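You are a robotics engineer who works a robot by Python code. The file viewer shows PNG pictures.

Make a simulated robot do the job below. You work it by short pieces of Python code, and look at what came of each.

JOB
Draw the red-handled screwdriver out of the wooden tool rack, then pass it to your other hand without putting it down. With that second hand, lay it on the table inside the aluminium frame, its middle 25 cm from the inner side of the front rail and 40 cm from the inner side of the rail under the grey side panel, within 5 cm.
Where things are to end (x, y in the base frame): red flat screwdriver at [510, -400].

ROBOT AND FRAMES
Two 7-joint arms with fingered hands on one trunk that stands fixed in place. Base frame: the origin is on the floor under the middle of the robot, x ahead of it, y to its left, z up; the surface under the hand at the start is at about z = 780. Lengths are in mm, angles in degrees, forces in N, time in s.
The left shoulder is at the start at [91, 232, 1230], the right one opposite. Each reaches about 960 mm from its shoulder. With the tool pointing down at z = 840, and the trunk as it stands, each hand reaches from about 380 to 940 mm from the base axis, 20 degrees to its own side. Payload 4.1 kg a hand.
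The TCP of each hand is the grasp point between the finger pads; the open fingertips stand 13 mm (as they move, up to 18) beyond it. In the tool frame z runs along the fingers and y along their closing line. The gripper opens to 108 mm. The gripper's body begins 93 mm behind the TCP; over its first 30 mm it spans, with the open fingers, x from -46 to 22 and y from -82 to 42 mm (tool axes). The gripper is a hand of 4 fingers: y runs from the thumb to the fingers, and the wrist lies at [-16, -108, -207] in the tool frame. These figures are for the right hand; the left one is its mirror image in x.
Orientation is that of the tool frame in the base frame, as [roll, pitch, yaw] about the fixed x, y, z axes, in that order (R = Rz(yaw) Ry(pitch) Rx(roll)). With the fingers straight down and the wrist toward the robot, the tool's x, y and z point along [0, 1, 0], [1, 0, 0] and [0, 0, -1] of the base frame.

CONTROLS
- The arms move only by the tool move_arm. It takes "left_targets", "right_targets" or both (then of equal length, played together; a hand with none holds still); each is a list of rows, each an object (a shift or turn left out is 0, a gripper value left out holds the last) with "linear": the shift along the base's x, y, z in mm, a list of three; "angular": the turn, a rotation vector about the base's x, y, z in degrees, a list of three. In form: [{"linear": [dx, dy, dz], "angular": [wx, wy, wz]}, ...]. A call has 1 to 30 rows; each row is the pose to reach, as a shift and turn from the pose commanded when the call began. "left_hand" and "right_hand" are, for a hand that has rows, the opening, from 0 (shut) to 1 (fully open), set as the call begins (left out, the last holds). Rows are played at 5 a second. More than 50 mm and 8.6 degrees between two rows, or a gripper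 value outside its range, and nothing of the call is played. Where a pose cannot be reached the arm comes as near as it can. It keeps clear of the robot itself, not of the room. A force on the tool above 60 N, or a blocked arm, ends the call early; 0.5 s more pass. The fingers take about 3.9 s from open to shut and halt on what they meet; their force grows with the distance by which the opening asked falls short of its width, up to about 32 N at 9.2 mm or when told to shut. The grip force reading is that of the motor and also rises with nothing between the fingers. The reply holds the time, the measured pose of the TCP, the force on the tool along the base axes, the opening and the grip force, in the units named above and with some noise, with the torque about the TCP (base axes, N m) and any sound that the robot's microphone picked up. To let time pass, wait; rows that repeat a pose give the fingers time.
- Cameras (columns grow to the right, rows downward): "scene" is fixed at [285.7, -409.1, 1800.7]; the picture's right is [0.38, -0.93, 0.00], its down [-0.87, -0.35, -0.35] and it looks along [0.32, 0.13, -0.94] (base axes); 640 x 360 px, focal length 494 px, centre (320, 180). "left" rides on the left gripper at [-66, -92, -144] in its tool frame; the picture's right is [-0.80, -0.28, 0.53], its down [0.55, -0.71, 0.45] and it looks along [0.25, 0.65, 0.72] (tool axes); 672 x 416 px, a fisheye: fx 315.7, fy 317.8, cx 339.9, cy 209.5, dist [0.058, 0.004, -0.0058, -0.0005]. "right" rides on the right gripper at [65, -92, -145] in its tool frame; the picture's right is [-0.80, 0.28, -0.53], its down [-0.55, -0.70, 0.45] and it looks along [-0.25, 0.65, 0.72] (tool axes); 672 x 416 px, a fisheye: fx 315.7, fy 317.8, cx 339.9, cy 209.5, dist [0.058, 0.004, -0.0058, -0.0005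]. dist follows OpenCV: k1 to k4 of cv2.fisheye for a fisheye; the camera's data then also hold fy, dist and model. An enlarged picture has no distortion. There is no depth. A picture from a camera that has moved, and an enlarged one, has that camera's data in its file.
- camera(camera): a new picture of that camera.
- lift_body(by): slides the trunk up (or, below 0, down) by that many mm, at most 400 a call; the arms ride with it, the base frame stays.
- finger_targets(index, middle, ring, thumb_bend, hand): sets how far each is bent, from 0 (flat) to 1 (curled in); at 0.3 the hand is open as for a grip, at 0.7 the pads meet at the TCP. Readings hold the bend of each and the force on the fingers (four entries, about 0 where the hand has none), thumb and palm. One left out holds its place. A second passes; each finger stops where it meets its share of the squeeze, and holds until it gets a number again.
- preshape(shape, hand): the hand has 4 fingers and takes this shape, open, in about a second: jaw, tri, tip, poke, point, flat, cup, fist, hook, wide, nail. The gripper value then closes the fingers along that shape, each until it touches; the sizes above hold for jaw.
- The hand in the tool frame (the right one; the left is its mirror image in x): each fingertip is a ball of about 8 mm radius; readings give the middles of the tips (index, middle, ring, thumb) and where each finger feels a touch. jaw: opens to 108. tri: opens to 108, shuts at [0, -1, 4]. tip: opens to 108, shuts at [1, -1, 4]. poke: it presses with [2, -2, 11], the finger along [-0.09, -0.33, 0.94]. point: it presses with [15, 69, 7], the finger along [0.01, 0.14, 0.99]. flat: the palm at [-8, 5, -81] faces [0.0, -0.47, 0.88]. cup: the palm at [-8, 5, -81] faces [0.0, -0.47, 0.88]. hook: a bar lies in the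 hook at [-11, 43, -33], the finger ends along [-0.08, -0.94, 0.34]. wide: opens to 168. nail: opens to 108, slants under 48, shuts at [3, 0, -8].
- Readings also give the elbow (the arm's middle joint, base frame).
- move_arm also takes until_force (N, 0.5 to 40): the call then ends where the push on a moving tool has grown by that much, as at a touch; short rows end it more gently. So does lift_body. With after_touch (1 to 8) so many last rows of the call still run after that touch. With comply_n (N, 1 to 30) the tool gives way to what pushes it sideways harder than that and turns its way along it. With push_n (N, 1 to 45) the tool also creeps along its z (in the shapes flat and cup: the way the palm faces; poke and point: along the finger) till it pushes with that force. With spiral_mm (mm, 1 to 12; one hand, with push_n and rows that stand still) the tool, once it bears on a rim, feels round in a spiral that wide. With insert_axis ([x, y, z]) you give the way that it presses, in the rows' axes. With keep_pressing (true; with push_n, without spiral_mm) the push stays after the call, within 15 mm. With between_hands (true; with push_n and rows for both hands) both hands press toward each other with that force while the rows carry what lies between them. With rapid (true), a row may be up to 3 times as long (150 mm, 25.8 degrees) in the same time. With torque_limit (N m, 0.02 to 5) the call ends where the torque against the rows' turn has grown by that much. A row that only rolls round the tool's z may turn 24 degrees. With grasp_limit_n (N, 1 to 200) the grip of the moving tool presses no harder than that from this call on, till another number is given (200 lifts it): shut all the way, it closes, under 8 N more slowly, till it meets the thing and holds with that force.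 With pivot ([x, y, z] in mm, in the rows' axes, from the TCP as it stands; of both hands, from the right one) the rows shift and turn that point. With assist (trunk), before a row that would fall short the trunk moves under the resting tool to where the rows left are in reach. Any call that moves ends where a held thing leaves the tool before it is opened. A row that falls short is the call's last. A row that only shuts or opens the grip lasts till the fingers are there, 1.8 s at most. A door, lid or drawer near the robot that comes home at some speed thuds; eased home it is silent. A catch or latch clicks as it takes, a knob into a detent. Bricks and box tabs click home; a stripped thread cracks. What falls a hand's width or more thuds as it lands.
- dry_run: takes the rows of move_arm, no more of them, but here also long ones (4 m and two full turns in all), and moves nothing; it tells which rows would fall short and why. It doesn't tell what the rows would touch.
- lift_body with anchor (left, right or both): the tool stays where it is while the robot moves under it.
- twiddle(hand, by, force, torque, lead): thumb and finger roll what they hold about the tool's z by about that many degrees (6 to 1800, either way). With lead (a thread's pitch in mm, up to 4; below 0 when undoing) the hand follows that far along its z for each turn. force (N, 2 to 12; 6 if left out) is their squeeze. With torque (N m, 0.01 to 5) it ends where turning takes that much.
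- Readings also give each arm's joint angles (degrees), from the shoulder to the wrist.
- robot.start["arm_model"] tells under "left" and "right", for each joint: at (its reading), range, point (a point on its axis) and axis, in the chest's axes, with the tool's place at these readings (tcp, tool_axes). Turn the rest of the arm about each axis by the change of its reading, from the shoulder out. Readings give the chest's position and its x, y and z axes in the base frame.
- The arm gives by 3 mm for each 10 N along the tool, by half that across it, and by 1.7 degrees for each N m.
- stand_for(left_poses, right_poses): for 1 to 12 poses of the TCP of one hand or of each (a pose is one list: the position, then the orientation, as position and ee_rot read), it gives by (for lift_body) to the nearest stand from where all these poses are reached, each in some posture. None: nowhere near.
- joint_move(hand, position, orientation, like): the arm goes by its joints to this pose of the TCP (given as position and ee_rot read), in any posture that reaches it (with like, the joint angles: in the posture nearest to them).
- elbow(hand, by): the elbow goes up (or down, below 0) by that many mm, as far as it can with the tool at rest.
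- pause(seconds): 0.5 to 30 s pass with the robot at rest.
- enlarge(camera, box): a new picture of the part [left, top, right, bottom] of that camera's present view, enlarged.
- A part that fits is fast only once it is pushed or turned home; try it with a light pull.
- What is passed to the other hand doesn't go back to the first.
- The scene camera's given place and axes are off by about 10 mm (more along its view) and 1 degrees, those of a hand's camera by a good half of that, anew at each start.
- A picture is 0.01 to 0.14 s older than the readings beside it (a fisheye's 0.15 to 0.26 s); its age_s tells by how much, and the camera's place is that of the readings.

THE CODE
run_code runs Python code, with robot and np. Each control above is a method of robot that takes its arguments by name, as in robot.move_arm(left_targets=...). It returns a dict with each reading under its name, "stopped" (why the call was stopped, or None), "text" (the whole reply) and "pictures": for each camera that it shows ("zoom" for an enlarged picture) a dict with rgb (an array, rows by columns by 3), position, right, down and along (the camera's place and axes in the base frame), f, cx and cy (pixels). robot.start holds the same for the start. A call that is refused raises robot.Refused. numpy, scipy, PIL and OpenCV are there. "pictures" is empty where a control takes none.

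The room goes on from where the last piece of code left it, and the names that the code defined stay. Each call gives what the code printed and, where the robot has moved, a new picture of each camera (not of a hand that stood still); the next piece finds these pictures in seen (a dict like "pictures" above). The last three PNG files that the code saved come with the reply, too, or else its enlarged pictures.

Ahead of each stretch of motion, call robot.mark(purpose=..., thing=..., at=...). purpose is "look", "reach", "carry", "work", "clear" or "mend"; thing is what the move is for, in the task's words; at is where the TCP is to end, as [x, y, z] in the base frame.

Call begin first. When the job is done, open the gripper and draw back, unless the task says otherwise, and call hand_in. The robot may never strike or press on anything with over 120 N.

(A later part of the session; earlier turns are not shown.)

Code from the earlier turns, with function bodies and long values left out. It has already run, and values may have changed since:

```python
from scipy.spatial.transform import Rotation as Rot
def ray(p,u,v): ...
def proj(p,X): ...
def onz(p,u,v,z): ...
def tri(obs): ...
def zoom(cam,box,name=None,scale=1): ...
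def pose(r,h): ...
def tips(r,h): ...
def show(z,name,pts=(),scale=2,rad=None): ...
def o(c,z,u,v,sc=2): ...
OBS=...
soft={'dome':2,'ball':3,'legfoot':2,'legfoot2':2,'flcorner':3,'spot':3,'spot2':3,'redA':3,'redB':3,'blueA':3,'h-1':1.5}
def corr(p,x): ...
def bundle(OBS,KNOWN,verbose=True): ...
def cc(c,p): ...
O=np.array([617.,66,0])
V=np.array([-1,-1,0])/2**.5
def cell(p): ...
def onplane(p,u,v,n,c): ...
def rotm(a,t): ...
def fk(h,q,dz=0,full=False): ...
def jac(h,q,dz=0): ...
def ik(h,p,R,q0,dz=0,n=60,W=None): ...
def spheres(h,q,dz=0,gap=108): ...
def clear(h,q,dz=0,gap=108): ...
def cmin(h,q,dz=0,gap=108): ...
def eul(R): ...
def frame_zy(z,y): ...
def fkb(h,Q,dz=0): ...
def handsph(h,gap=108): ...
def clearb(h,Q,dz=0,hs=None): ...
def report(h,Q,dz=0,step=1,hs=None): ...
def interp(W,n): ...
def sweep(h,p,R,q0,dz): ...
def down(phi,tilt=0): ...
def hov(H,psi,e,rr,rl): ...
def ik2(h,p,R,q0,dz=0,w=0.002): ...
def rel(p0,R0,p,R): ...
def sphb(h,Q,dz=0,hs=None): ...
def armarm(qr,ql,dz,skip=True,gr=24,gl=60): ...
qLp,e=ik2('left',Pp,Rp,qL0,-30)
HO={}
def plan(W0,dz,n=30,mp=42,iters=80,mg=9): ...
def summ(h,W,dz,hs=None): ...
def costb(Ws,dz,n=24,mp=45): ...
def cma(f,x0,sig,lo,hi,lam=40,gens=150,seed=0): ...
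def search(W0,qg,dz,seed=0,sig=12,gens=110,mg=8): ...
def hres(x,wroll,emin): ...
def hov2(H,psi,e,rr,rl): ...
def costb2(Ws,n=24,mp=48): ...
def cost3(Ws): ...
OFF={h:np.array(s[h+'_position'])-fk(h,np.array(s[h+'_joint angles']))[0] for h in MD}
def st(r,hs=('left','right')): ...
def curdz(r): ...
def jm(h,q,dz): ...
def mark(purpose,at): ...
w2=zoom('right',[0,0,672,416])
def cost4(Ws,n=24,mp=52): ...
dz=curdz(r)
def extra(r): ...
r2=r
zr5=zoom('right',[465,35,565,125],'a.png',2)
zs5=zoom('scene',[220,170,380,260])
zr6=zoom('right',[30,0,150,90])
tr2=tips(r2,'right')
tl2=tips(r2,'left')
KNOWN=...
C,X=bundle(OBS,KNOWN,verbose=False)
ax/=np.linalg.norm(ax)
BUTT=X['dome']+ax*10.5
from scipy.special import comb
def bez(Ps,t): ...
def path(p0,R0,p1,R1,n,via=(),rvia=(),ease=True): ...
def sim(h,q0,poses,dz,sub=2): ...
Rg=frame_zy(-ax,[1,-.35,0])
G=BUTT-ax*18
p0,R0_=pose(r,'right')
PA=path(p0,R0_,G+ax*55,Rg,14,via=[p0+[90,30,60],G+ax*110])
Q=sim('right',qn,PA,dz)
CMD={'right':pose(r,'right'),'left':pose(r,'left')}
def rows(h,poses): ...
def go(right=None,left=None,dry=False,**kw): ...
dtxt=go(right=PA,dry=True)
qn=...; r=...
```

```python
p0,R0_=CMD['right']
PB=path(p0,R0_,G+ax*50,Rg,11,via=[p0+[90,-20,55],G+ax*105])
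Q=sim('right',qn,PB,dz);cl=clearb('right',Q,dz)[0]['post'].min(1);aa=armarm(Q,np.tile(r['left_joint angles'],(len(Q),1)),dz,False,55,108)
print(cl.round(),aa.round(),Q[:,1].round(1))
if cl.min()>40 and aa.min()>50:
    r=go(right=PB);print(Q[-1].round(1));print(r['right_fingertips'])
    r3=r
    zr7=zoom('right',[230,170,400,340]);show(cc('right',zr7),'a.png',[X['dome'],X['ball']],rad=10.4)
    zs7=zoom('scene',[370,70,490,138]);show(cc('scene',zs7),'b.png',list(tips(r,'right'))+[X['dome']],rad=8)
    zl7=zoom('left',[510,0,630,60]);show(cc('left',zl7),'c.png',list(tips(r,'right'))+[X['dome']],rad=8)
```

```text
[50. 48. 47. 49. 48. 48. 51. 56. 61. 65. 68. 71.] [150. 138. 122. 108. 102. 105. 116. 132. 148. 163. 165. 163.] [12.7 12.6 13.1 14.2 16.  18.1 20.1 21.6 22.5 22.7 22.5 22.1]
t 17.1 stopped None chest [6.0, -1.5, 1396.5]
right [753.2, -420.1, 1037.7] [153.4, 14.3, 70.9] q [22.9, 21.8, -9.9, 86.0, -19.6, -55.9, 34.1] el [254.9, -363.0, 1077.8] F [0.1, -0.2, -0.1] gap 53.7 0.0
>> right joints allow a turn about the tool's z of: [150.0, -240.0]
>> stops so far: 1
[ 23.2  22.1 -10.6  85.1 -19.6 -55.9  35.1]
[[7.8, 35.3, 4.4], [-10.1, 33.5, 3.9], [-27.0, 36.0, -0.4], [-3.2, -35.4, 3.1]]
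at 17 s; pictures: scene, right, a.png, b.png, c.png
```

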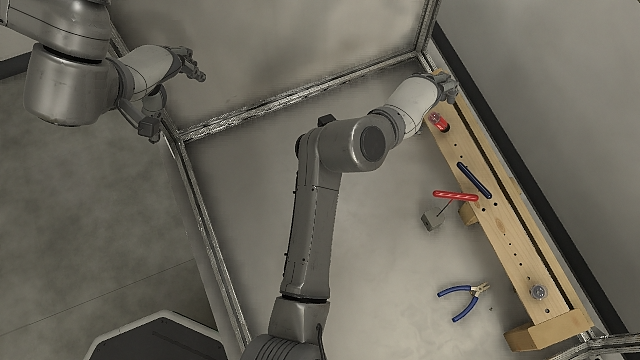

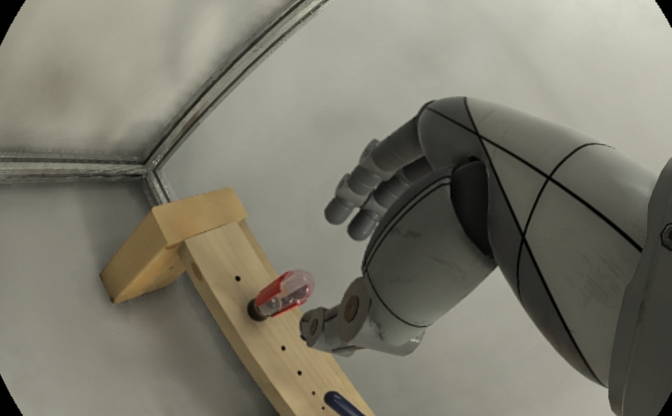

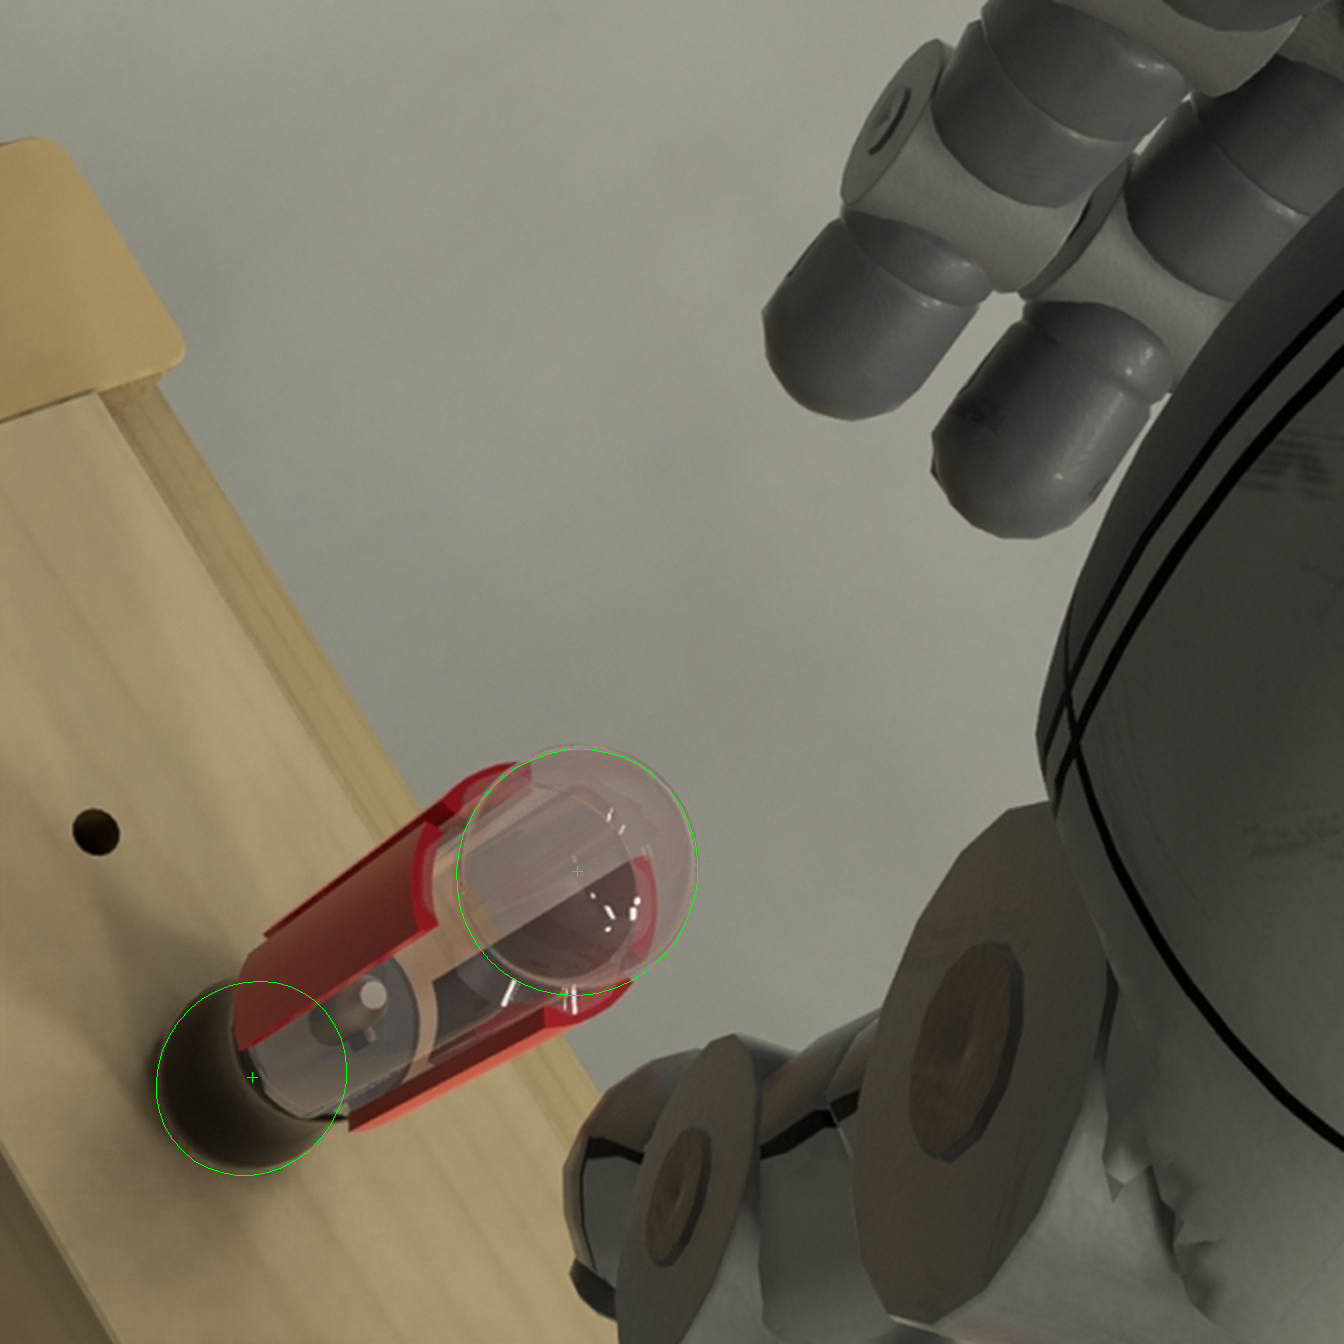

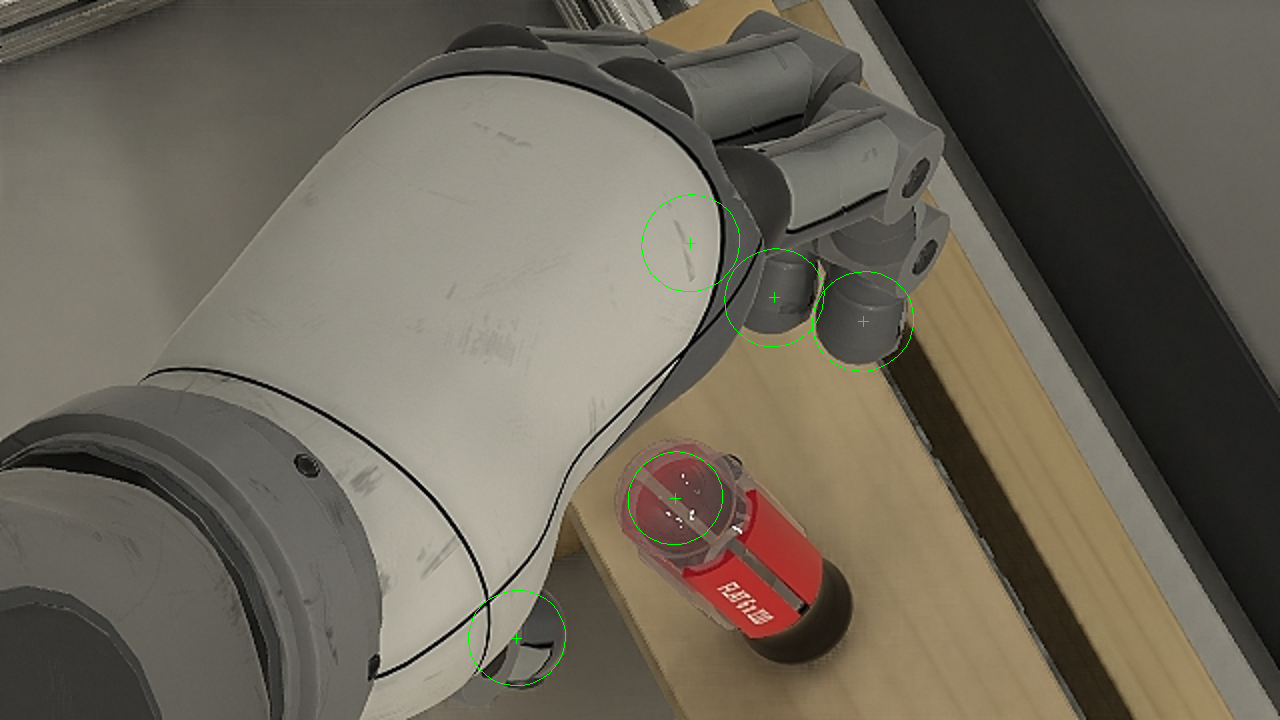

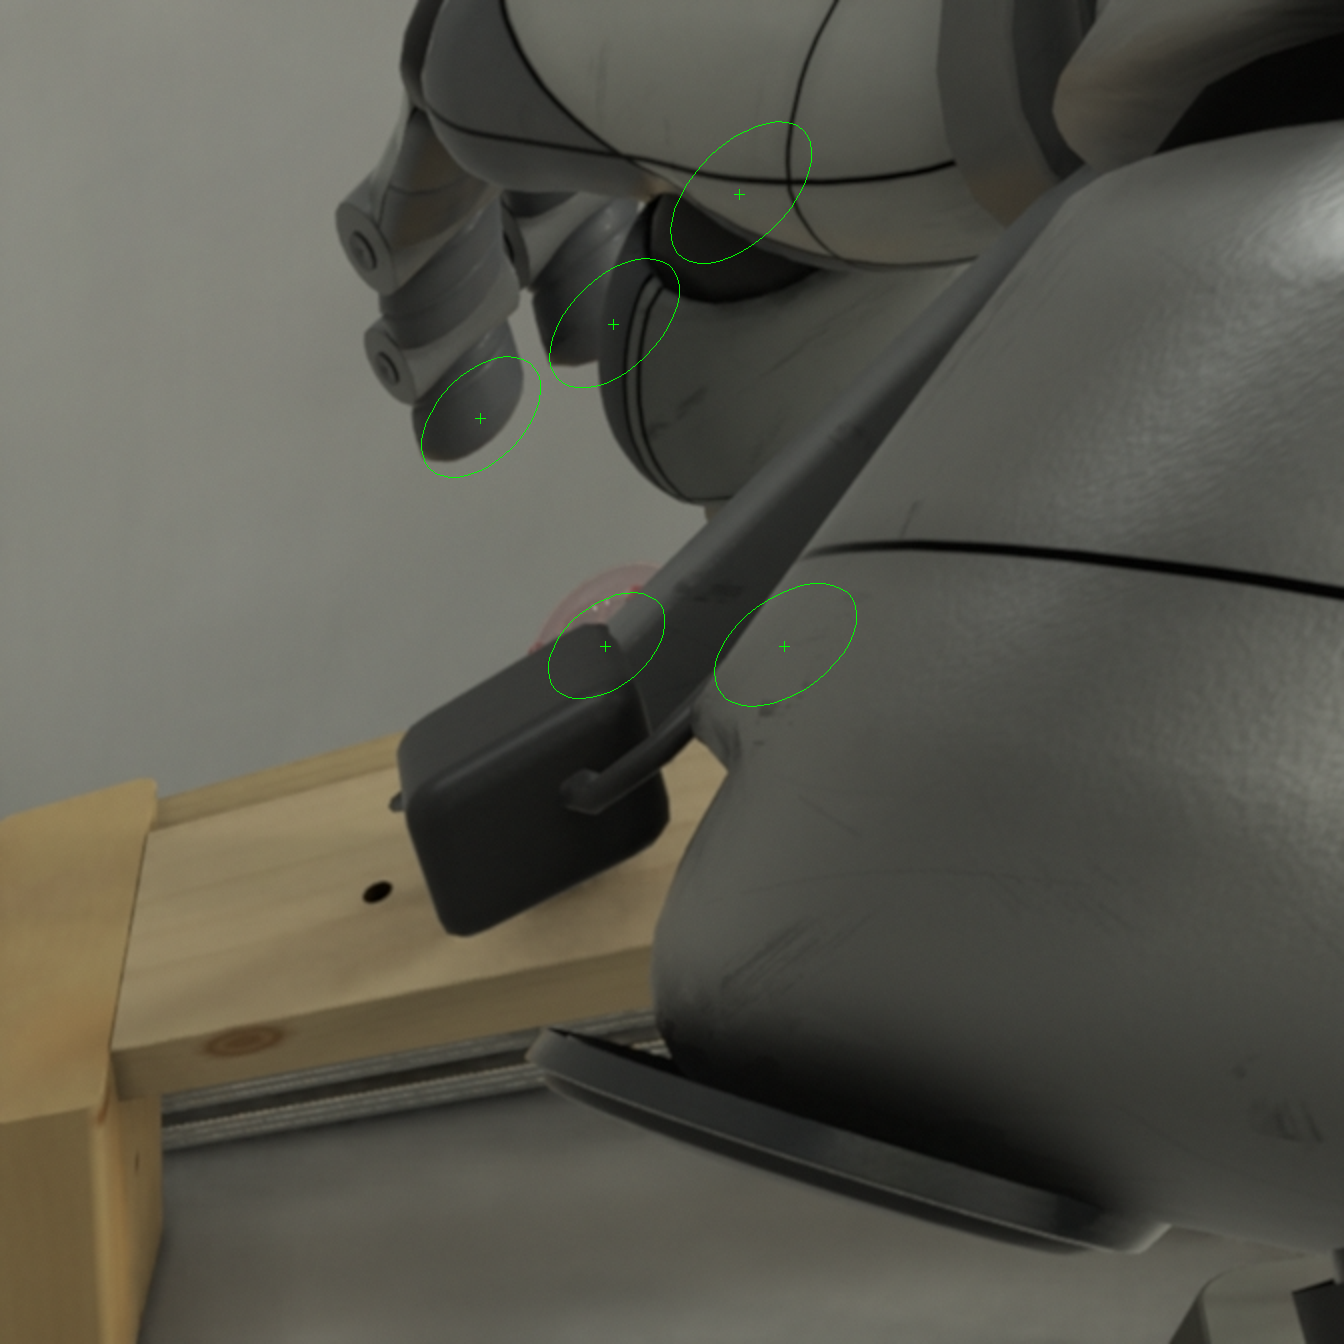

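```python
pm,Rm=pose(r,'right');err=pm-CMD['right'][0];print(err,Rm.T@(X['dome']-pm),Rm.T@(X['ball']-pm))
G=BUTT-ax*23-Rg@[-1,1,0]-err
mark('reach',G)
r=go(right=path(*CMD['right'],G,Rg,4),right_hand=0.35)
if r['stopped'] is None and np.linalg.norm(r['right_wrist_force'])<4:
    r=go(right=[CMD['right']]*2,right_hand=0.0,grasp_limit_n=20)
    print([l for l in r['text'].split('\n') if l.startswith('right_')])
    zr8=zoom('right',[270,190,420,340]);show(cc('right',zr8),'a.png',[X['dome'],X['ball']],rad=10.4,scale=1.5)
```

```text
[-1.205 -0.607  0.426] [ 0.978  0.745 43.076] [  0.85    0.71  127.349]
t 18.4 stopped None chest [6.3, -1.1, 1395.3]
right [774.2, -439.1, 988.5] [153.4, 14.3, 70.9] q [24.1, 21.6, -10.1, 74.0, -22.8, -45.9, 39.3] el [261.6, -359.4, 1080.7] F [0.3, -0.6, -0.6] gap 35.3 0.1
>> right joints allow a turn about the tool's z of: [110.0, -140.0]
>> stops so far: 1
t 20.9 stopped None chest [6.5, -1.2, 1395.3]
right [774.1, -439.3, 990.1] [153.4, 14.3, 70.9] q [24.0, 21.7, -10.1, 74.3, -22.7, -46.0, 39.2] el [261.6, -359.4, 1080.7] F [0.6, 0.7, -0.2] gap 14.2 20.5
>> right joints allow a turn about the tool's z of: [110.0, -140.0]
>> stops so far: 1
['right_position: [774.1, -439.3, 990.1]', 'right_ee_rot: [153.4, 14.3, 70.9]', 'right_wrist_force: [0.6, 0.7, -0.2]', 'right_mean force: [0.39, -0.09, 0.09]', 'right_torque: [-0.01, -0.02, 0.01]', 'right_finger_gap: 14.2', 'right_grip_force: 20.5', 'right_shape: jaw', 'right_bend: [0.64, 0.64, 0.7, 0.63]', 'right_finger forces: [11.5, 6.9, 0.0, 0.0, 16.7, 0.0]', 'right_fingertips: [[9.6, 14.3, 4.4], [-9.0, 15.0, 3.7], [-27.1, 8.2, -0.4], [-0.1, -15.8, 3.3]]', 'right_touch: [[7.3, 9.9, 4.8], [-6.0, 10.7, 4.4], -, [-0.5, -10.5, 3.3]]', 'right_joint angles: [24.0, 21.7, -10.1, 74.3, -22.7, -46.0, 39.2]', 'right_elbow: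 [261.6, -359.4, 1080.7]']
at 21 s; pictures: scene, right, a.png
```

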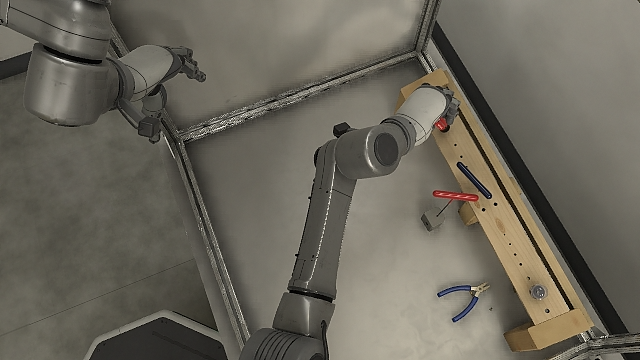

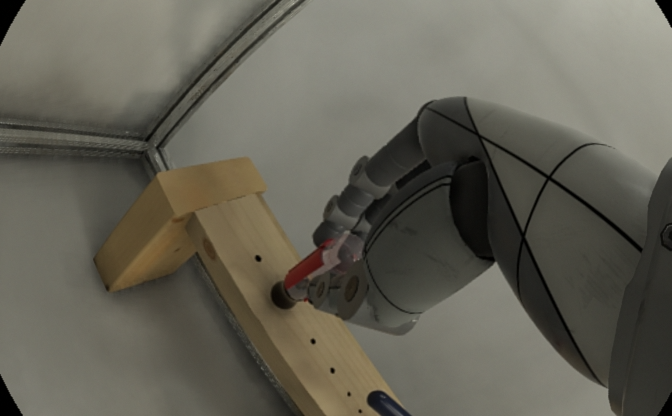

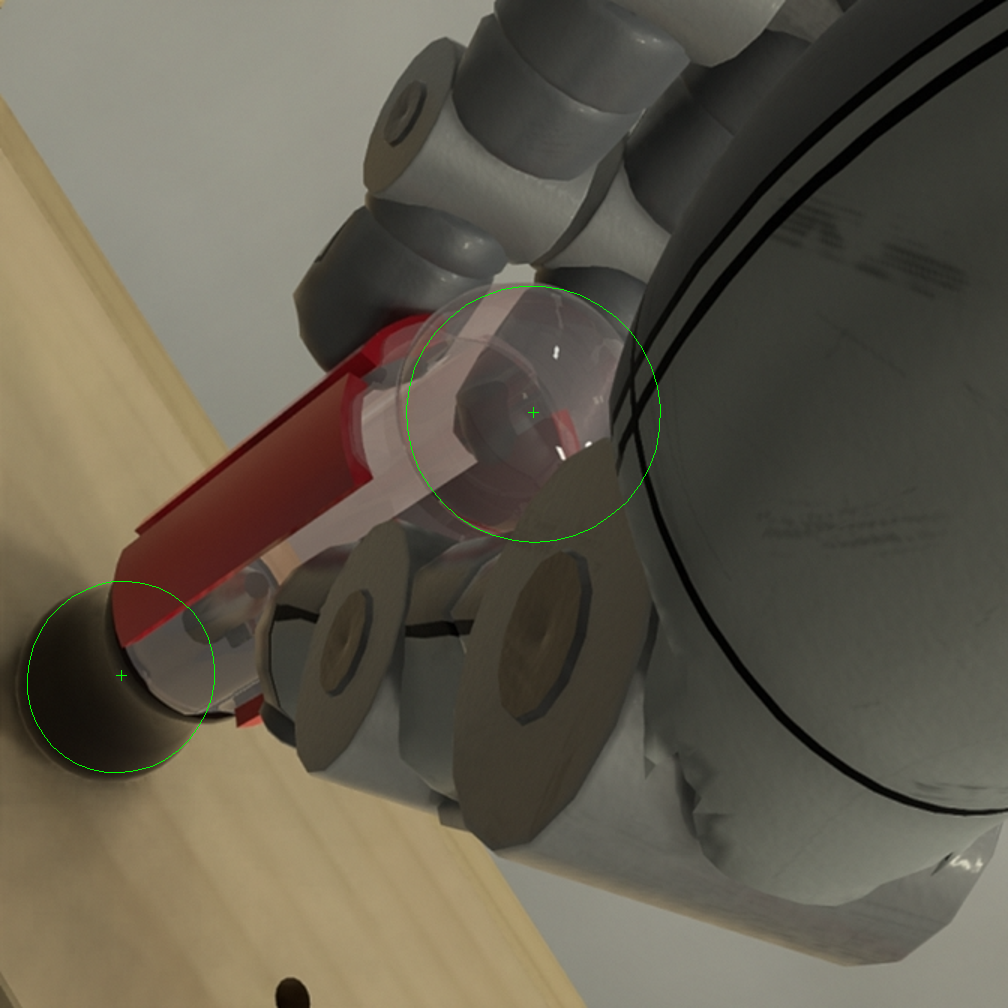

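```python
Pout=G+ax*130
mark('work',Pout)
r=go(right=path(*CMD['right'],Pout,Rg,13,ease=False),until_force=7)
def fing(r,h): print([l for l in r['text'].split('\n') if l.startswith(h+'_') and any(k in l for k in('finger','touch','torque','mean'))])
fing(r,'right')
zr9=zoom('right',[200,210,390,400],'a.png',2)
zl9=zoom('left',[480,0,672,120],'b.png',2)
```

```text
t 26.6 stopped None chest [6.3, -1.0, 1395.3]
right [727.6, -392.9, 1102.9] [153.4, 14.3, 70.9] q [23.3, 21.5, -10.1, 98.8, -17.6, -68.5, 29.6] el [256.8, -361.8, 1080.5] F [0.0, -0.1, 0.2] gap 13.4 20.1
>> right joints allow a turn about the tool's z of: [160.0, -250.0]
>> stops so far: 1
['right_torque: [0.04, -0.01, -0.04]', 'right_finger_gap: 13.4', 'right_finger forces: [11.4, 6.6, 0.0, 0.0, 17.0, 0.0]', 'right_fingertips: [[9.6, 14.3, 4.4], [-9.0, 15.0, 3.7], [-27.1, 8.2, -0.4], [-0.1, -15.8, 3.3]]', 'right_touch: [[7.3, 9.2, 5.1], [-6.6, 11.4, 4.0], -, [-0.9, -11.4, 2.7]]']
at 27 s; pictures: scene, right, a.png, b.png
```

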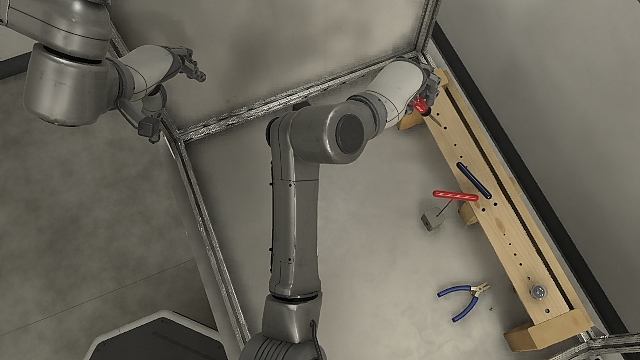

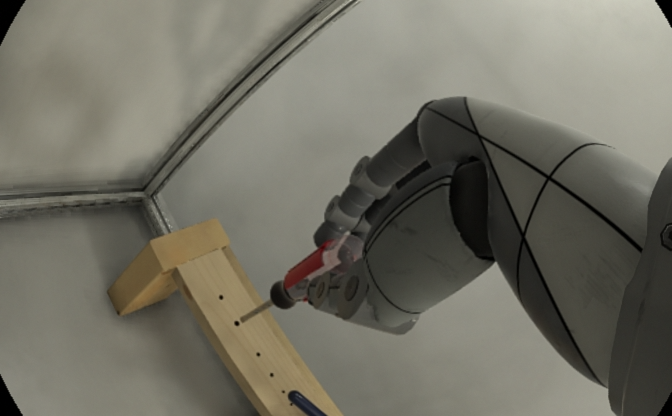

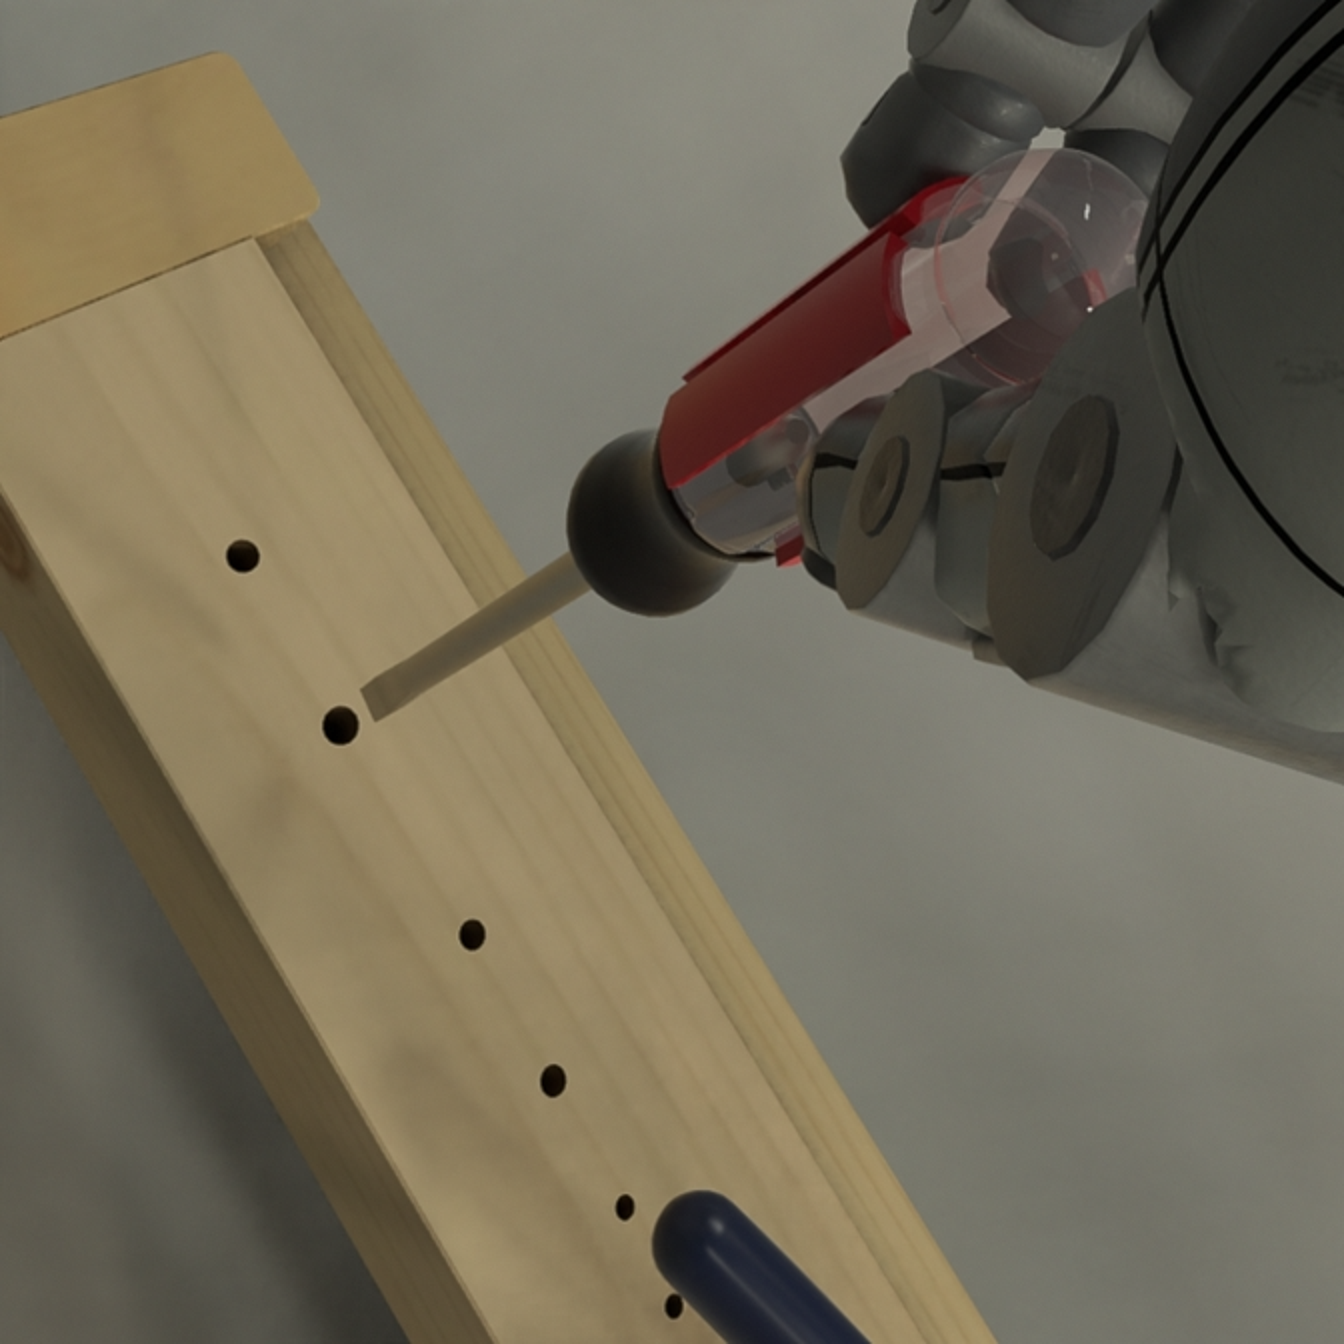

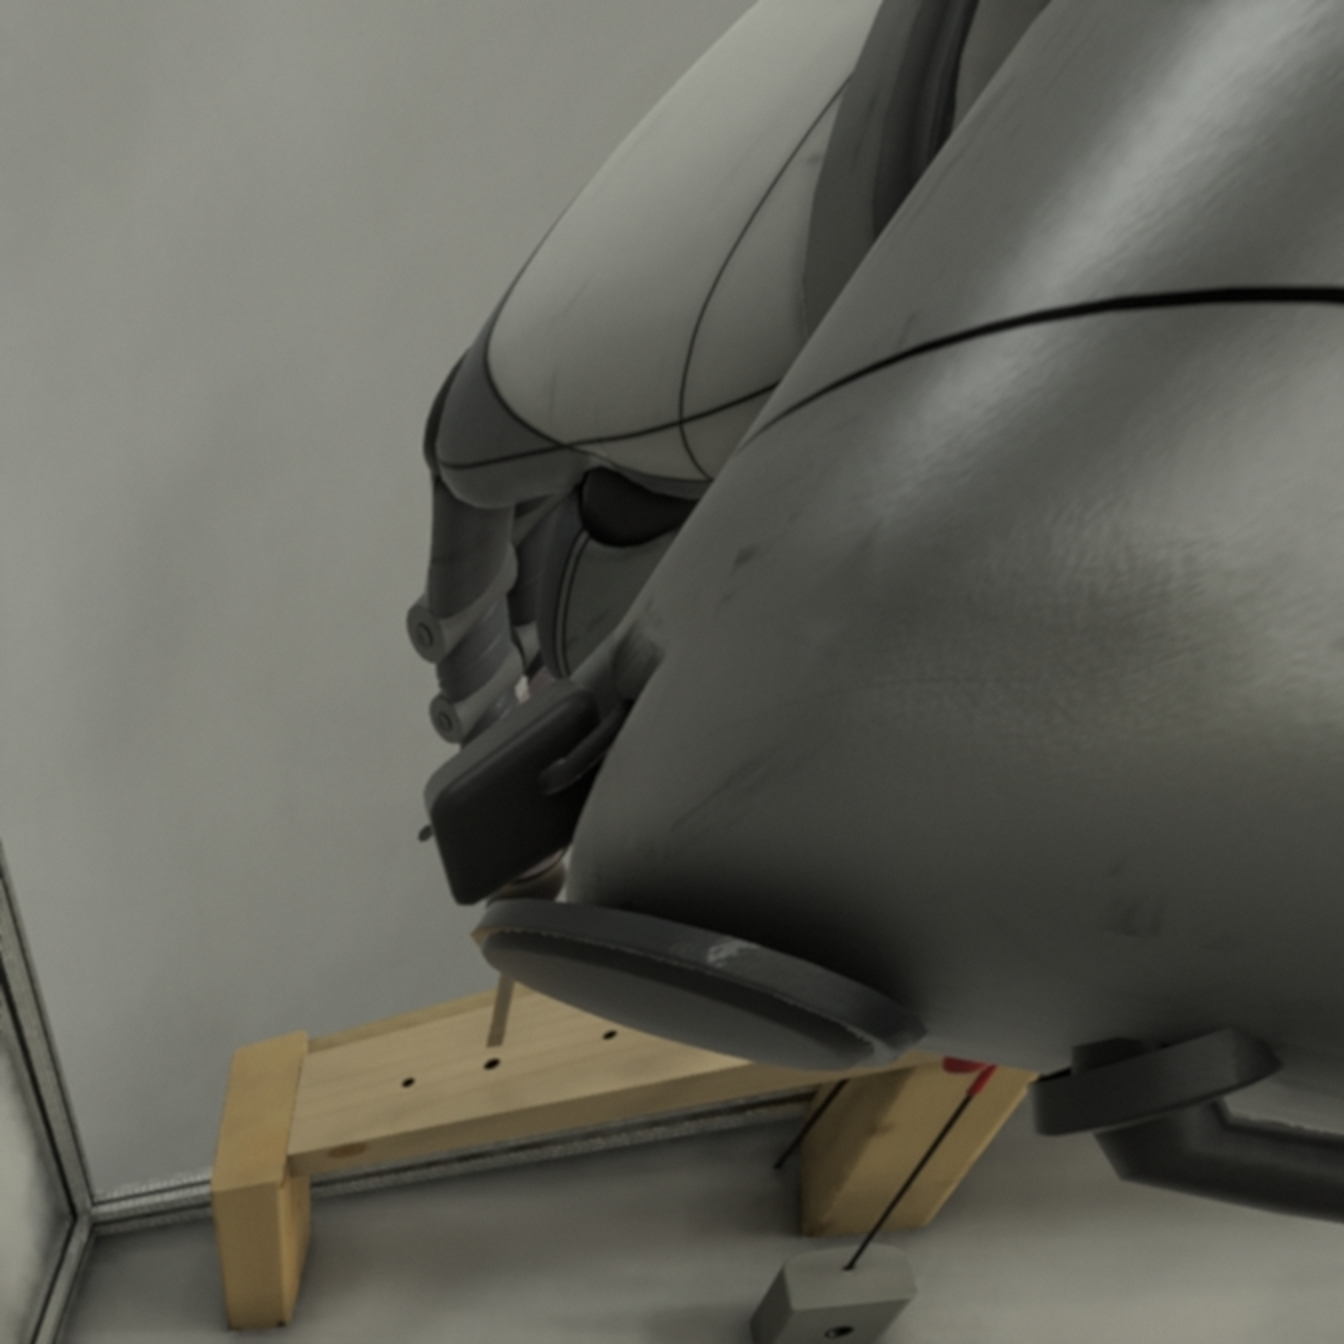

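```python
r4=r
pm,Rm=pose(r,'right');tipX,e=tri([(cc('right',zr9),368/2,705/2),(cc('left',zl9),494/2,1046/2)]);print('tip in tool',Rm.T@(tipX-pm),e)
qR=np.array(r['right_joint angles']);qL=np.array(r['left_joint angles'])
for h,q in (('right',qR),('left',qL)): OFF[h]=CMD[h][0]-fk(h,q,dz)[0]
print(OFF)
SEP=38
def hov3(x):
    H=np.array(x[:3]);psi,e=np.radians(x[3:5]);d=np.array([np.cos(e)*np.cos(psi),np.cos(e)*np.sin(psi),-np.sin(e)]);y=np.array([np.sin(psi),-np.cos(psi),0])
    RR=rotm(d,np.radians(x[5]))@frame_zy(d,y);RL=rotm(d,np.radians(x[6]))@np.array([d,y,np.cross(d,y)]).T
    return H-SEP*d,RR,H-3*RL[:,2],RL
def simb(h,q0,P1,R1,dz,n=10):
    B=len(P1);Q=np.tile(q0,(B,1)) if np.ndim(q0)==1 else q0.copy();p0,R0,_,_=fkb(h,Q,dz);rv=Rot.from_matrix(R1@R0.transpose(0,2,1)).as_rotvec();out=[]
    for t in np.arange(1,n+1)/n:
        pt=p0+(P1-OFF[h]-p0)*t;Rt=Rot.from_rotvec(rv*t).as_matrix()@R0
        for _ in range(3):
            p,R,pts,axs=fkb(h,Q,dz);A=np.stack(axs,1);J=np.concatenate([np.cross(A,p[:,None]-np.stack(pts,1))/1000,A],2).transpose(0,2,1)
            e=np.c_[(pt-p)/1000,Rot.from_matrix(Rt@R.transpose(0,2,1)).as_rotvec()]
            Q=Q+np.clip(np.degrees((J.transpose(0,2,1)@np.linalg.solve(J@J.transpose(0,2,1)+1e-5*np.eye(6),e[...,None]))[...,0]),-20,20)
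        out.append(Q)
    return np.stack(out,1)
sc=np.array([3,3,3,1,1,1,1.])
def hcost(Xs,verbose=False):
    hv=[hov3(x*sc) for x in Xs];pr,RR,pl,RL=[np.array([a[i] for a in hv]) for i in range(4)];B=len(Xs)
    Qr=simb('right',qR,pr,RR,dz);Q1=simb('left',qL,pl-RL[:,:,2]*60,RL,dz);Q2=simb('left',Q1[:,-1],pl,RL,dz,2);Ql=np.concatenate([Q1,Q2],1)
    dr=clearb('right',Qr.reshape(-1,7),dz)[0];dl=clearb('left',Ql.reshape(-1,7),dz,handsph('left',60))[0];m=lambda a:np.maximum(a,0)**2;mn=lambda a:a.reshape(B,-1).min(1)
    qr,ql=Qr[:,-1],Ql[:,-1];tip=pr+RR[:,:,2]*192
    T=dict(rpost=m(62-mn(dr['post'])),rpan=m(70-mn(dr['panel'])),lpost=m(48-mn(dl['post'])),lpost2=m(70-mn(dl['post'].reshape(B,12,-1)[:,9:])),lpan=m(60-mn(dl['panel'])),tip=m(90-(tip-O)@V)+m(930-tip[:,2]),aa=m(65-armarm(qr,ql,dz)),
      j2=m(14-Qr[:,:,1].min(1))*9+m(3-ql[:,1])*9,j6=m(-98-Qr[:,:,5].min(1))*4+m(Ql[:,:,5].max(1)-98)*4+m(30-ql[:,5])*4,j5=m(-148-Ql[:,:,4].min(1))*4,j4=m(55-ql[:,3])*4,
      mv=np.linalg.norm(qr-qR,axis=1)*1.3+np.linalg.norm(ql-qL,axis=1)+np.linalg.norm(ql-qLp,axis=1),e=m(45-Xs[:,4])*2)
    if verbose: print({k:round(float(v[0])) for k,v in T.items()});report('right',Qr[0,4::5],dz);report('left',Ql[0,[3,9,11]],dz)
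    return sum(T.values())
for x0 in ([655,-265,1085,80,50,0,-20],[660,-300,1100,35,55,-10,-20]):
    c,x=cma(hcost,np.array(x0)/sc,10,np.array([500,-400,950,-60,20,-90,-90])/sc,np.array([760,-100,1250,150,89,90,90])/sc,lam=24,gens=80)
    print(round(c),(x*sc).round());hcost(x[None],True);HO[tuple(x0)]=x*sc;print(hov3(x*sc)[1].T,'\n',hov3(x*sc)[3].T)
```

```text
tip in tool [  8.986 -12.415 149.824] [0.1, 0.1]
{'left': array([ 4.392,  1.912, -5.043]), 'right': array([ 5.286,  0.711, -7.636])}
251 [ 546. -175. 1247.   65.   45.  -33.  -21.]
{'rpost': 0, 'rpan': 0, 'lpost': 0, 'lpost2': 0, 'lpan': 0, 'tip': 0, 'aa': 0, 'j2': 0, 'j6': 0, 'j5': 0, 'j4': 0, 'mv': 251, 'e': 0}
0 [ 19  20   0 130  14 -85  27] tcp [ 626 -296 1195] el [ 233 -362 1069] wr [ 443 -335 1335] {'post': (62, 0), 'table': (205, 0), 'panel': (199, 4), 'torso': (116, 0), 'own': (221, 2)}
1 [ 20  14  12 148  44 -95  39] tcp [ 529 -200 1281] el [ 237 -329 1061] wr [ 371 -345 1376] {'post': (90, 0), 'table': (196, 0), 'panel': (198, 4), 'torso': (94, 0), 'own': (176, 2)}
0 [  82   36  -68  113 -133   75  -83] tcp [ 548  -86 1200] el [ 460  340 1404] wr [ 432    8 1380] {'post': (63, 1), 'table': (369, 4), 'panel': (77, 1), 'torso': (205, 0), 'own': (230, 2)}
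1 [  73   41  -57  119 -141   53  -78] tcp [ 538 -130 1294] el [ 440  386 1367] wr [ 431   53 1392] {'post': (72, 1), 'table': (452, 4), 'panel': (86, 1), 'torso': (215, 0), 'own': (218, 2)}
2 [  71   33  -59  114 -148   54  -76] tcp [ 541 -175 1254] el [ 450  342 1333] wr [ 434    9 1352] {'post': (69, 1), 'table': (412, 4), 'panel': (83, 1), 'torso': (202, 0), 'own': (234, 2)}
[[-0.244  0.766  0.595]
 [ 0.922 -0.007  0.388]
 [ 0.302  0.643 -0.704]] 
 [[ 0.302  0.643 -0.704]
 [ 0.952 -0.169  0.254]
 [ 0.045 -0.747 -0.663]]
255 [ 547. -166. 1238.   71.   44.  -29.  -16.]
{'rpost': 0, 'rpan': 0, 'lpost': 0, 'lpost2': 0, 'lpan': 0, 'tip': 0, 'aa': 0, 'j2': 3, 'j6': 0, 'j5': 0, 'j4': 0, 'mv': 252, 'e': 1}
0 [ 20  20   0 129  16 -86  27] tcp [ 628 -292 1191] el [ 237 -362 1071] wr [ 450 -337 1335] {'post': (65, 0), 'table': (207, 0), 'panel': (193, 4), 'torso': (117, 0), 'own': (225, 2)}
1 [ 21  13  13 145  48 -95  39] tcp [ 533 -192 1272] el [ 241 -325 1061] wr [ 388 -348 1370] {'post': (94, 0), 'table': (197, 0), 'panel': (186, 4), 'torso': (93, 0), 'own': (188, 2)}
0 [  82   36  -68  112 -132   76  -83] tcp [ 549  -82 1197] el [ 460  338 1403] wr [ 433    7 1380] {'post': (61, 1), 'table': (365, 4), 'panel': (75, 1), 'torso': (205, 0), 'own': (231, 2)}
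1 [  74   41  -57  119 -139   57  -76] tcp [ 540 -122 1287] el [ 441  386 1370] wr [ 430   53 1396] {'post': (72, 1), 'table': (448, 4), 'panel': (86, 1), 'torso': (215, 0), 'own': (218, 2)}
2 [  72   34  -60  114 -146   57  -75] tcp [ 543 -165 1245] el [ 451  343 1337] wr [ 432   10 1355] {'post': (69, 1), 'table': (407, 4), 'panel': (82, 1), 'torso': (203, 0), 'own': (233, 2)}
[[-0.261  0.737  0.624]
 [ 0.937  0.038  0.347]
 [ 0.232  0.675 -0.7  ]] 
 [[ 0.232  0.675 -0.7  ]
 [ 0.972 -0.128  0.198]
 [ 0.044 -0.726 -0.686]]
at 27 s; pictures: none, as the robot has not moved
```

```python
def hcost2(Xs):
    hv=[hov3(x*sc) for x in Xs];pr,RR=[np.array([a[i] for a in hv]) for i in range(2)]
    Qr=simb('right',qR,pr,RR,dz,6)
    return hcost(Xs)+np.maximum(Qr[:,:,3].max(1)-125,0)**2*4+np.maximum(-94-Qr[:,:,5].min(1),0)**2*4
for j,x0 in enumerate(([600,-220,1120,65,45,-20,-20],[660,-300,1100,35,55,-10,-20])):
    c,x=cma(hcost2,np.array(x0)/sc,8,np.array([500,-400,950,-60,20,-90,-90])/sc,np.array([760,-100,1250,150,89,90,90])/sc,lam=24,gens=80)
    print(round(c),(x*sc).round());hcost(x[None],True);HO['h',j]=x*sc;print(hov3(x*sc)[1].T,'\n',hov3(x*sc)[3].T)
```

```text
269 [ 549. -135. 1128.  103.   44.  -12.    7.]
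{'rpost': 0, 'rpan': 0, 'lpost': 0, 'lpost2': 0, 'lpan': 0, 'tip': 0, 'aa': 0, 'j2': 0, 'j6': 0, 'j5': 0, 'j4': 0, 'mv': 268, 'e': 1}
0 [ 20  21   0 121  27 -86  22] tcp [ 637 -277 1135] el [ 238 -369 1074] wr [ 490 -349 1303] {'post': (61, 0), 'table': (210, 0), 'panel': (170, 4), 'torso': (121, 0), 'own': (249, 2)}
1 [ 18  15  10 125  65 -94  25] tcp [ 550 -162 1162] el [ 226 -335 1058] wr [ 488 -355 1280] {'post': (79, 0), 'table': (193, 0), 'panel': (143, 4), 'torso': (96, 0), 'own': (253, 2)}
0 [  79   34  -70  110 -132   79  -78] tcp [ 550  -71 1154] el [ 460  333 1378] wr [ 441    2 1348] {'post': (53, 1), 'table': (316, 4), 'panel': (67, 1), 'torso': (203, 0), 'own': (238, 2)}
1 [  67   39  -61  117 -141   66  -62] tcp [ 543  -93 1178] el [ 431  384 1317] wr [ 428   50 1323] {'post': (69, 1), 'table': (324, 4), 'panel': (81, 3), 'torso': (211, 0), 'own': (223, 2)}
2 [  65   31  -64  112 -148   66  -61] tcp [ 544 -135 1135] el [ 437  343 1285] wr [ 430    8 1281] {'post': (70, 1), 'table': (282, 4), 'panel': (83, 1), 'torso': (196, 0), 'own': (240, 2)}
[[-0.349  0.622  0.701]
 [ 0.924  0.353  0.146]
 [-0.157  0.699 -0.698]] 
 [[-0.157  0.699 -0.698]
 [ 0.987  0.13  -0.092]
 [ 0.026 -0.704 -0.71 ]]
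278 [ 576. -140. 1227.   97.   45.  -27.   -5.]
{'rpost': 0, 'rpan': 0, 'lpost': 0, 'lpost2': 0, 'lpan': 0, 'tip': 0, 'aa': 0, 'j2': 0, 'j6': 0, 'j5': 0, 'j4': 0, 'mv': 277, 'e': 0}
0 [ 24  25   1 123  32 -86  20] tcp [ 649 -279 1185] el [ 260 -386 1094] wr [ 493 -359 1341] {'post': (64, 0), 'table': (229, 0), 'panel': (162, 4), 'torso': (135, 0), 'own': (248, 2)}
1 [ 28  20  13 125  73 -93  24] tcp [ 574 -167 1262] el [ 288 -359 1100] wr [ 508 -367 1363] {'post': (92, 0), 'table': (235, 0), 'panel': (131, 4), 'torso': (125, 0), 'own': (255, 2)}
0 [  82   35  -68  111 -132   82  -77] tcp [ 557  -73 1193] el [ 462  331 1403] wr [ 436   -1 1380] {'post': (58, 1), 'table': (359, 4), 'panel': (68, 4), 'torso': (203, 0), 'own': (235, 2)}
1 [  76   39  -57  119 -140   74  -61] tcp [ 562  -98 1276] el [ 448  370 1379] wr [ 421   38 1405] {'post': (73, 3), 'table': (432, 4), 'panel': (79, 3), 'torso': (212, 0), 'own': (217, 2)}
2 [  74   32  -61  114 -147   73  -59] tcp [ 571 -139 1234] el [ 457  330 1350] wr [ 430   -4 1362] {'post': (70, 1), 'table': (390, 4), 'panel': (83, 1), 'torso': (200, 0), 'own': (235, 2)}
[[-0.527  0.572  0.628]
 [ 0.846  0.426  0.322]
 [-0.083  0.701 -0.708]] 
 [[-0.083  0.701 -0.708]
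 [ 0.983  0.173  0.056]
 [ 0.161 -0.692 -0.704]]
at 27 s; pictures: none, as the robot has not moved
```

```python
z9=cc('right',zr9)
def cyl(z,u,v,rad):
    oo,d=ray(z,u/2,v/2);oo=Rm.T@(oo-pm);d=Rm.T@d
    t=np.roots([d[:2]@d[:2],2*oo[:2]@d[:2],oo[:2]@oo[:2]-rad**2]).real.min();return oo+t*d
print('rib start',cyl(z9,897,338,12),'rib end',cyl(z9,672,488,12),'cyl end',cyl(z9,715,545,10.4))
for zz in (-12.5,71.8,191): print(zz,proj(z9,pm+Rm[:,2]*zz)*2)
for SEP in (34,36):
  for xh in ([555,-150,1115,100,45,-12,3],):
    pr,RR,pl,RL=hov3(xh);n=14
    PR=path(*CMD['right'],pr,RR,n,via=[CMD['right'][0]+ax*45+(pr-CMD['right'][0])*.4]);PL=path(*CMD['left'],pl-RL[:,2]*55,RL,n)
    PL2=path(*PL[-1],pl,RL,4)
    print(SEP,go(right=PR+[PR[-1]]*4,left=PL+PL2,dry=True))
Qr=sim('right',qR,PR,dz);Ql=sim('left',qL,PL+PL2,dz)
report('right',Qr,dz,2);report('left',Ql,dz,3)
print('arm-arm',armarm(Qr,Ql[:n+1],dz,False,20,80).round())
cs,rr_,*_=sphb('left',Ql[1:n+1],dz,handsph('left',80))
print('tool-left',[int(min((np.linalg.norm(cs[i]-(p+R[:,2]*zz),axis=1)-rr_).min() for zz in range(0,200,10))) for i,(p,R) in enumerate(PR)])
print('tip',[(p+R[:,2]*191).round().astype(int).tolist() for p,R in PR])
```

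```text
rib start [ 8.687 -8.278 -1.54 ] rib end [ 8.623 -8.345 46.888] cyl end [  1.075 -10.344  49.445]
-12.5 [1071.033  268.366]
71.8 [676.317 517.439]
191 [381.381 703.549]
34 every row is in reach
left fingertips at the last pose, as now bent (base frame): [[616.0, -149.0, 1120.0], [615.0, -136.0, 1106.0], [612.0, -121.0, 1096.0], [493.0, -154.0, 1114.0]]
right fingertips at the last pose, as now bent (base frame): [[569.0, -161.0, 1144.0], [575.0, -173.0, 1132.0], [575.0, -190.0, 1122.0], [543.0, -178.0, 1135.0]]
36 every row is in reach
left fingertips at the last pose, as now bent (base frame): [[616.0, -149.0, 1120.0], [615.0, -136.0, 1106.0], [612.0, -121.0, 1096.0], [493.0, -154.0, 1114.0]]
right fingertips at the last pose, as now bent (base frame): [[569.0, -162.0, 1146.0], [575.0, -175.0, 1134.0], [575.0, -191.0, 1123.0], [543.0, -179.0, 1136.0]]
0 [ 23  22 -10  99 -18 -68  30] tcp [ 724 -392 1109] el [ 258 -362 1082] wr [ 549 -313 1244] {'post': (73, 0), 'table': (218, 0), 'panel': (203, 4), 'torso': (125, 0), 'own': (267, 2)}
2 [ 23  22  -9 105  -9 -73  26] tcp [ 707 -372 1119] el [ 256 -366 1083] wr [ 534 -320 1267] {'post': (70, 0), 'table': (218, 0), 'panel': (198, 4), 'torso': (126, 0), 'own': (261, 2)}
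4 [ 22  22  -6 113   4 -79  23] tcp [ 684 -343 1131] el [ 252 -371 1082] wr [ 514 -332 1292] {'post': (66, 0), 'table': (218, 0), 'panel': (190, 4), 'torso': (127, 0), 'own': (254, 2)}
6 [ 22  22  -1 119  19 -85  22] tcp [ 655 -306 1142] el [ 247 -372 1080] wr [ 497 -347 1310] {'post': (64, 0), 'table': (216, 0), 'panel': (181, 4), 'torso': (125, 0), 'own': (250, 2)}
8 [ 21  21   3 123  34 -89  23] tcp [ 624 -267 1149] el [ 242 -367 1075] wr [ 486 -360 1314] {'post': (65, 0), 'table': (211, 0), 'panel': (171, 4), 'torso': (120, 0), 'own': (248, 2)}
10 [ 19  19   7 125  47 -92  23] tcp [ 595 -229 1151] el [ 234 -356 1068] wr [ 482 -367 1303] {'post': (68, 0), 'table': (203, 0), 'panel': (162, 4), 'torso': (111, 0), 'own': (249, 2)}
12 [ 18  16   9 125  57 -92  23] tcp [ 571 -198 1150] el [ 225 -344 1059] wr [ 482 -368 1285] {'post': (73, 0), 'table': (195, 0), 'panel': (155, 4), 'torso': (101, 0), 'own': (252, 2)}
14 [ 17  14  11 125  63 -93  23] tcp [ 554 -176 1148] el [ 217 -333 1053] wr [ 483 -364 1267] {'post': (77, 0), 'table': (188, 0), 'panel': (150, 4), 'torso': (93, 0), 'own': (254, 2)}
0 [  85   29  -76  104 -130   88  -87] tcp [ 554  -56 1138] el [ 471  287 1404] wr [ 445  -40 1344] {'post': (47, 1), 'table': (311, 4), 'panel': (58, 4), 'torso': (192, 0), 'own': (248, 2)}
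3 [  82   31  -74  106 -131   84  -83] tcp [ 553  -65 1141] el [ 468  303 1393] wr [ 444  -25 1345] {'post': (49, 1), 'table': (311, 4), 'panel': (62, 1), 'torso': (196, 0), 'own': (245, 2)}
6 [  78   33  -71  109 -134   79  -77] tcp [ 551  -79 1147] el [ 461  327 1373] wr [ 439   -4 1339] {'post': (55, 1), 'table': (311, 4), 'panel': (69, 1), 'torso': (201, 0), 'own': (240, 2)}
9 [  73   35  -67  113 -140   73  -69] tcp [ 549  -93 1153] el [ 451  348 1344] wr [ 432   15 1325] {'post': (64, 1), 'table': (310, 4), 'panel': (78, 1), 'torso': (205, 0), 'own': (233, 2)}
12 [  68   36  -65  115 -146   69  -63] tcp [ 547 -106 1159] el [ 440  361 1316] wr [ 426   27 1308] {'post': (73, 1), 'table': (311, 4), 'panel': (87, 1), 'torso': (205, 0), 'own': (230, 2)}
15 [  65   34  -64  115 -150   67  -60] tcp [ 547 -119 1153] el [ 435  358 1296] wr [ 423   23 1292] {'post': (76, 1), 'table': (303, 4), 'panel': (90, 1), 'torso': (202, 0), 'own': (232, 2)}
18 [  64   29  -66  110 -154   66  -59] tcp [ 550 -150 1122] el [ 437  327 1274] wr [ 427   -8 1261] {'post': (74, 1), 'table': (272, 4), 'panel': (88, 1), 'torso': (191, 0), 'own': (245, 2)}
arm-arm [113. 105.  99.  96.  96. 102. 112. 124. 137. 110.  85.  63.  46.  34.  27.]
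tool-left [323, 307, 287, 264, 239, 213, 184, 154, 125, 100, 80, 67, 60, 57]
tip [[788, -441, 936], [778, -418, 938], [766, -389, 940], [750, -356, 943], [731, -319, 946], [710, -280, 951], [686, -240, 958], [661, -201, 965], [635, -164, 972], [611, -130, 980], [587, -101, 988], [567, -76, 995], [549, -57, 1001], [536, -42, 1005]]
at 27 s; pictures: scene
```

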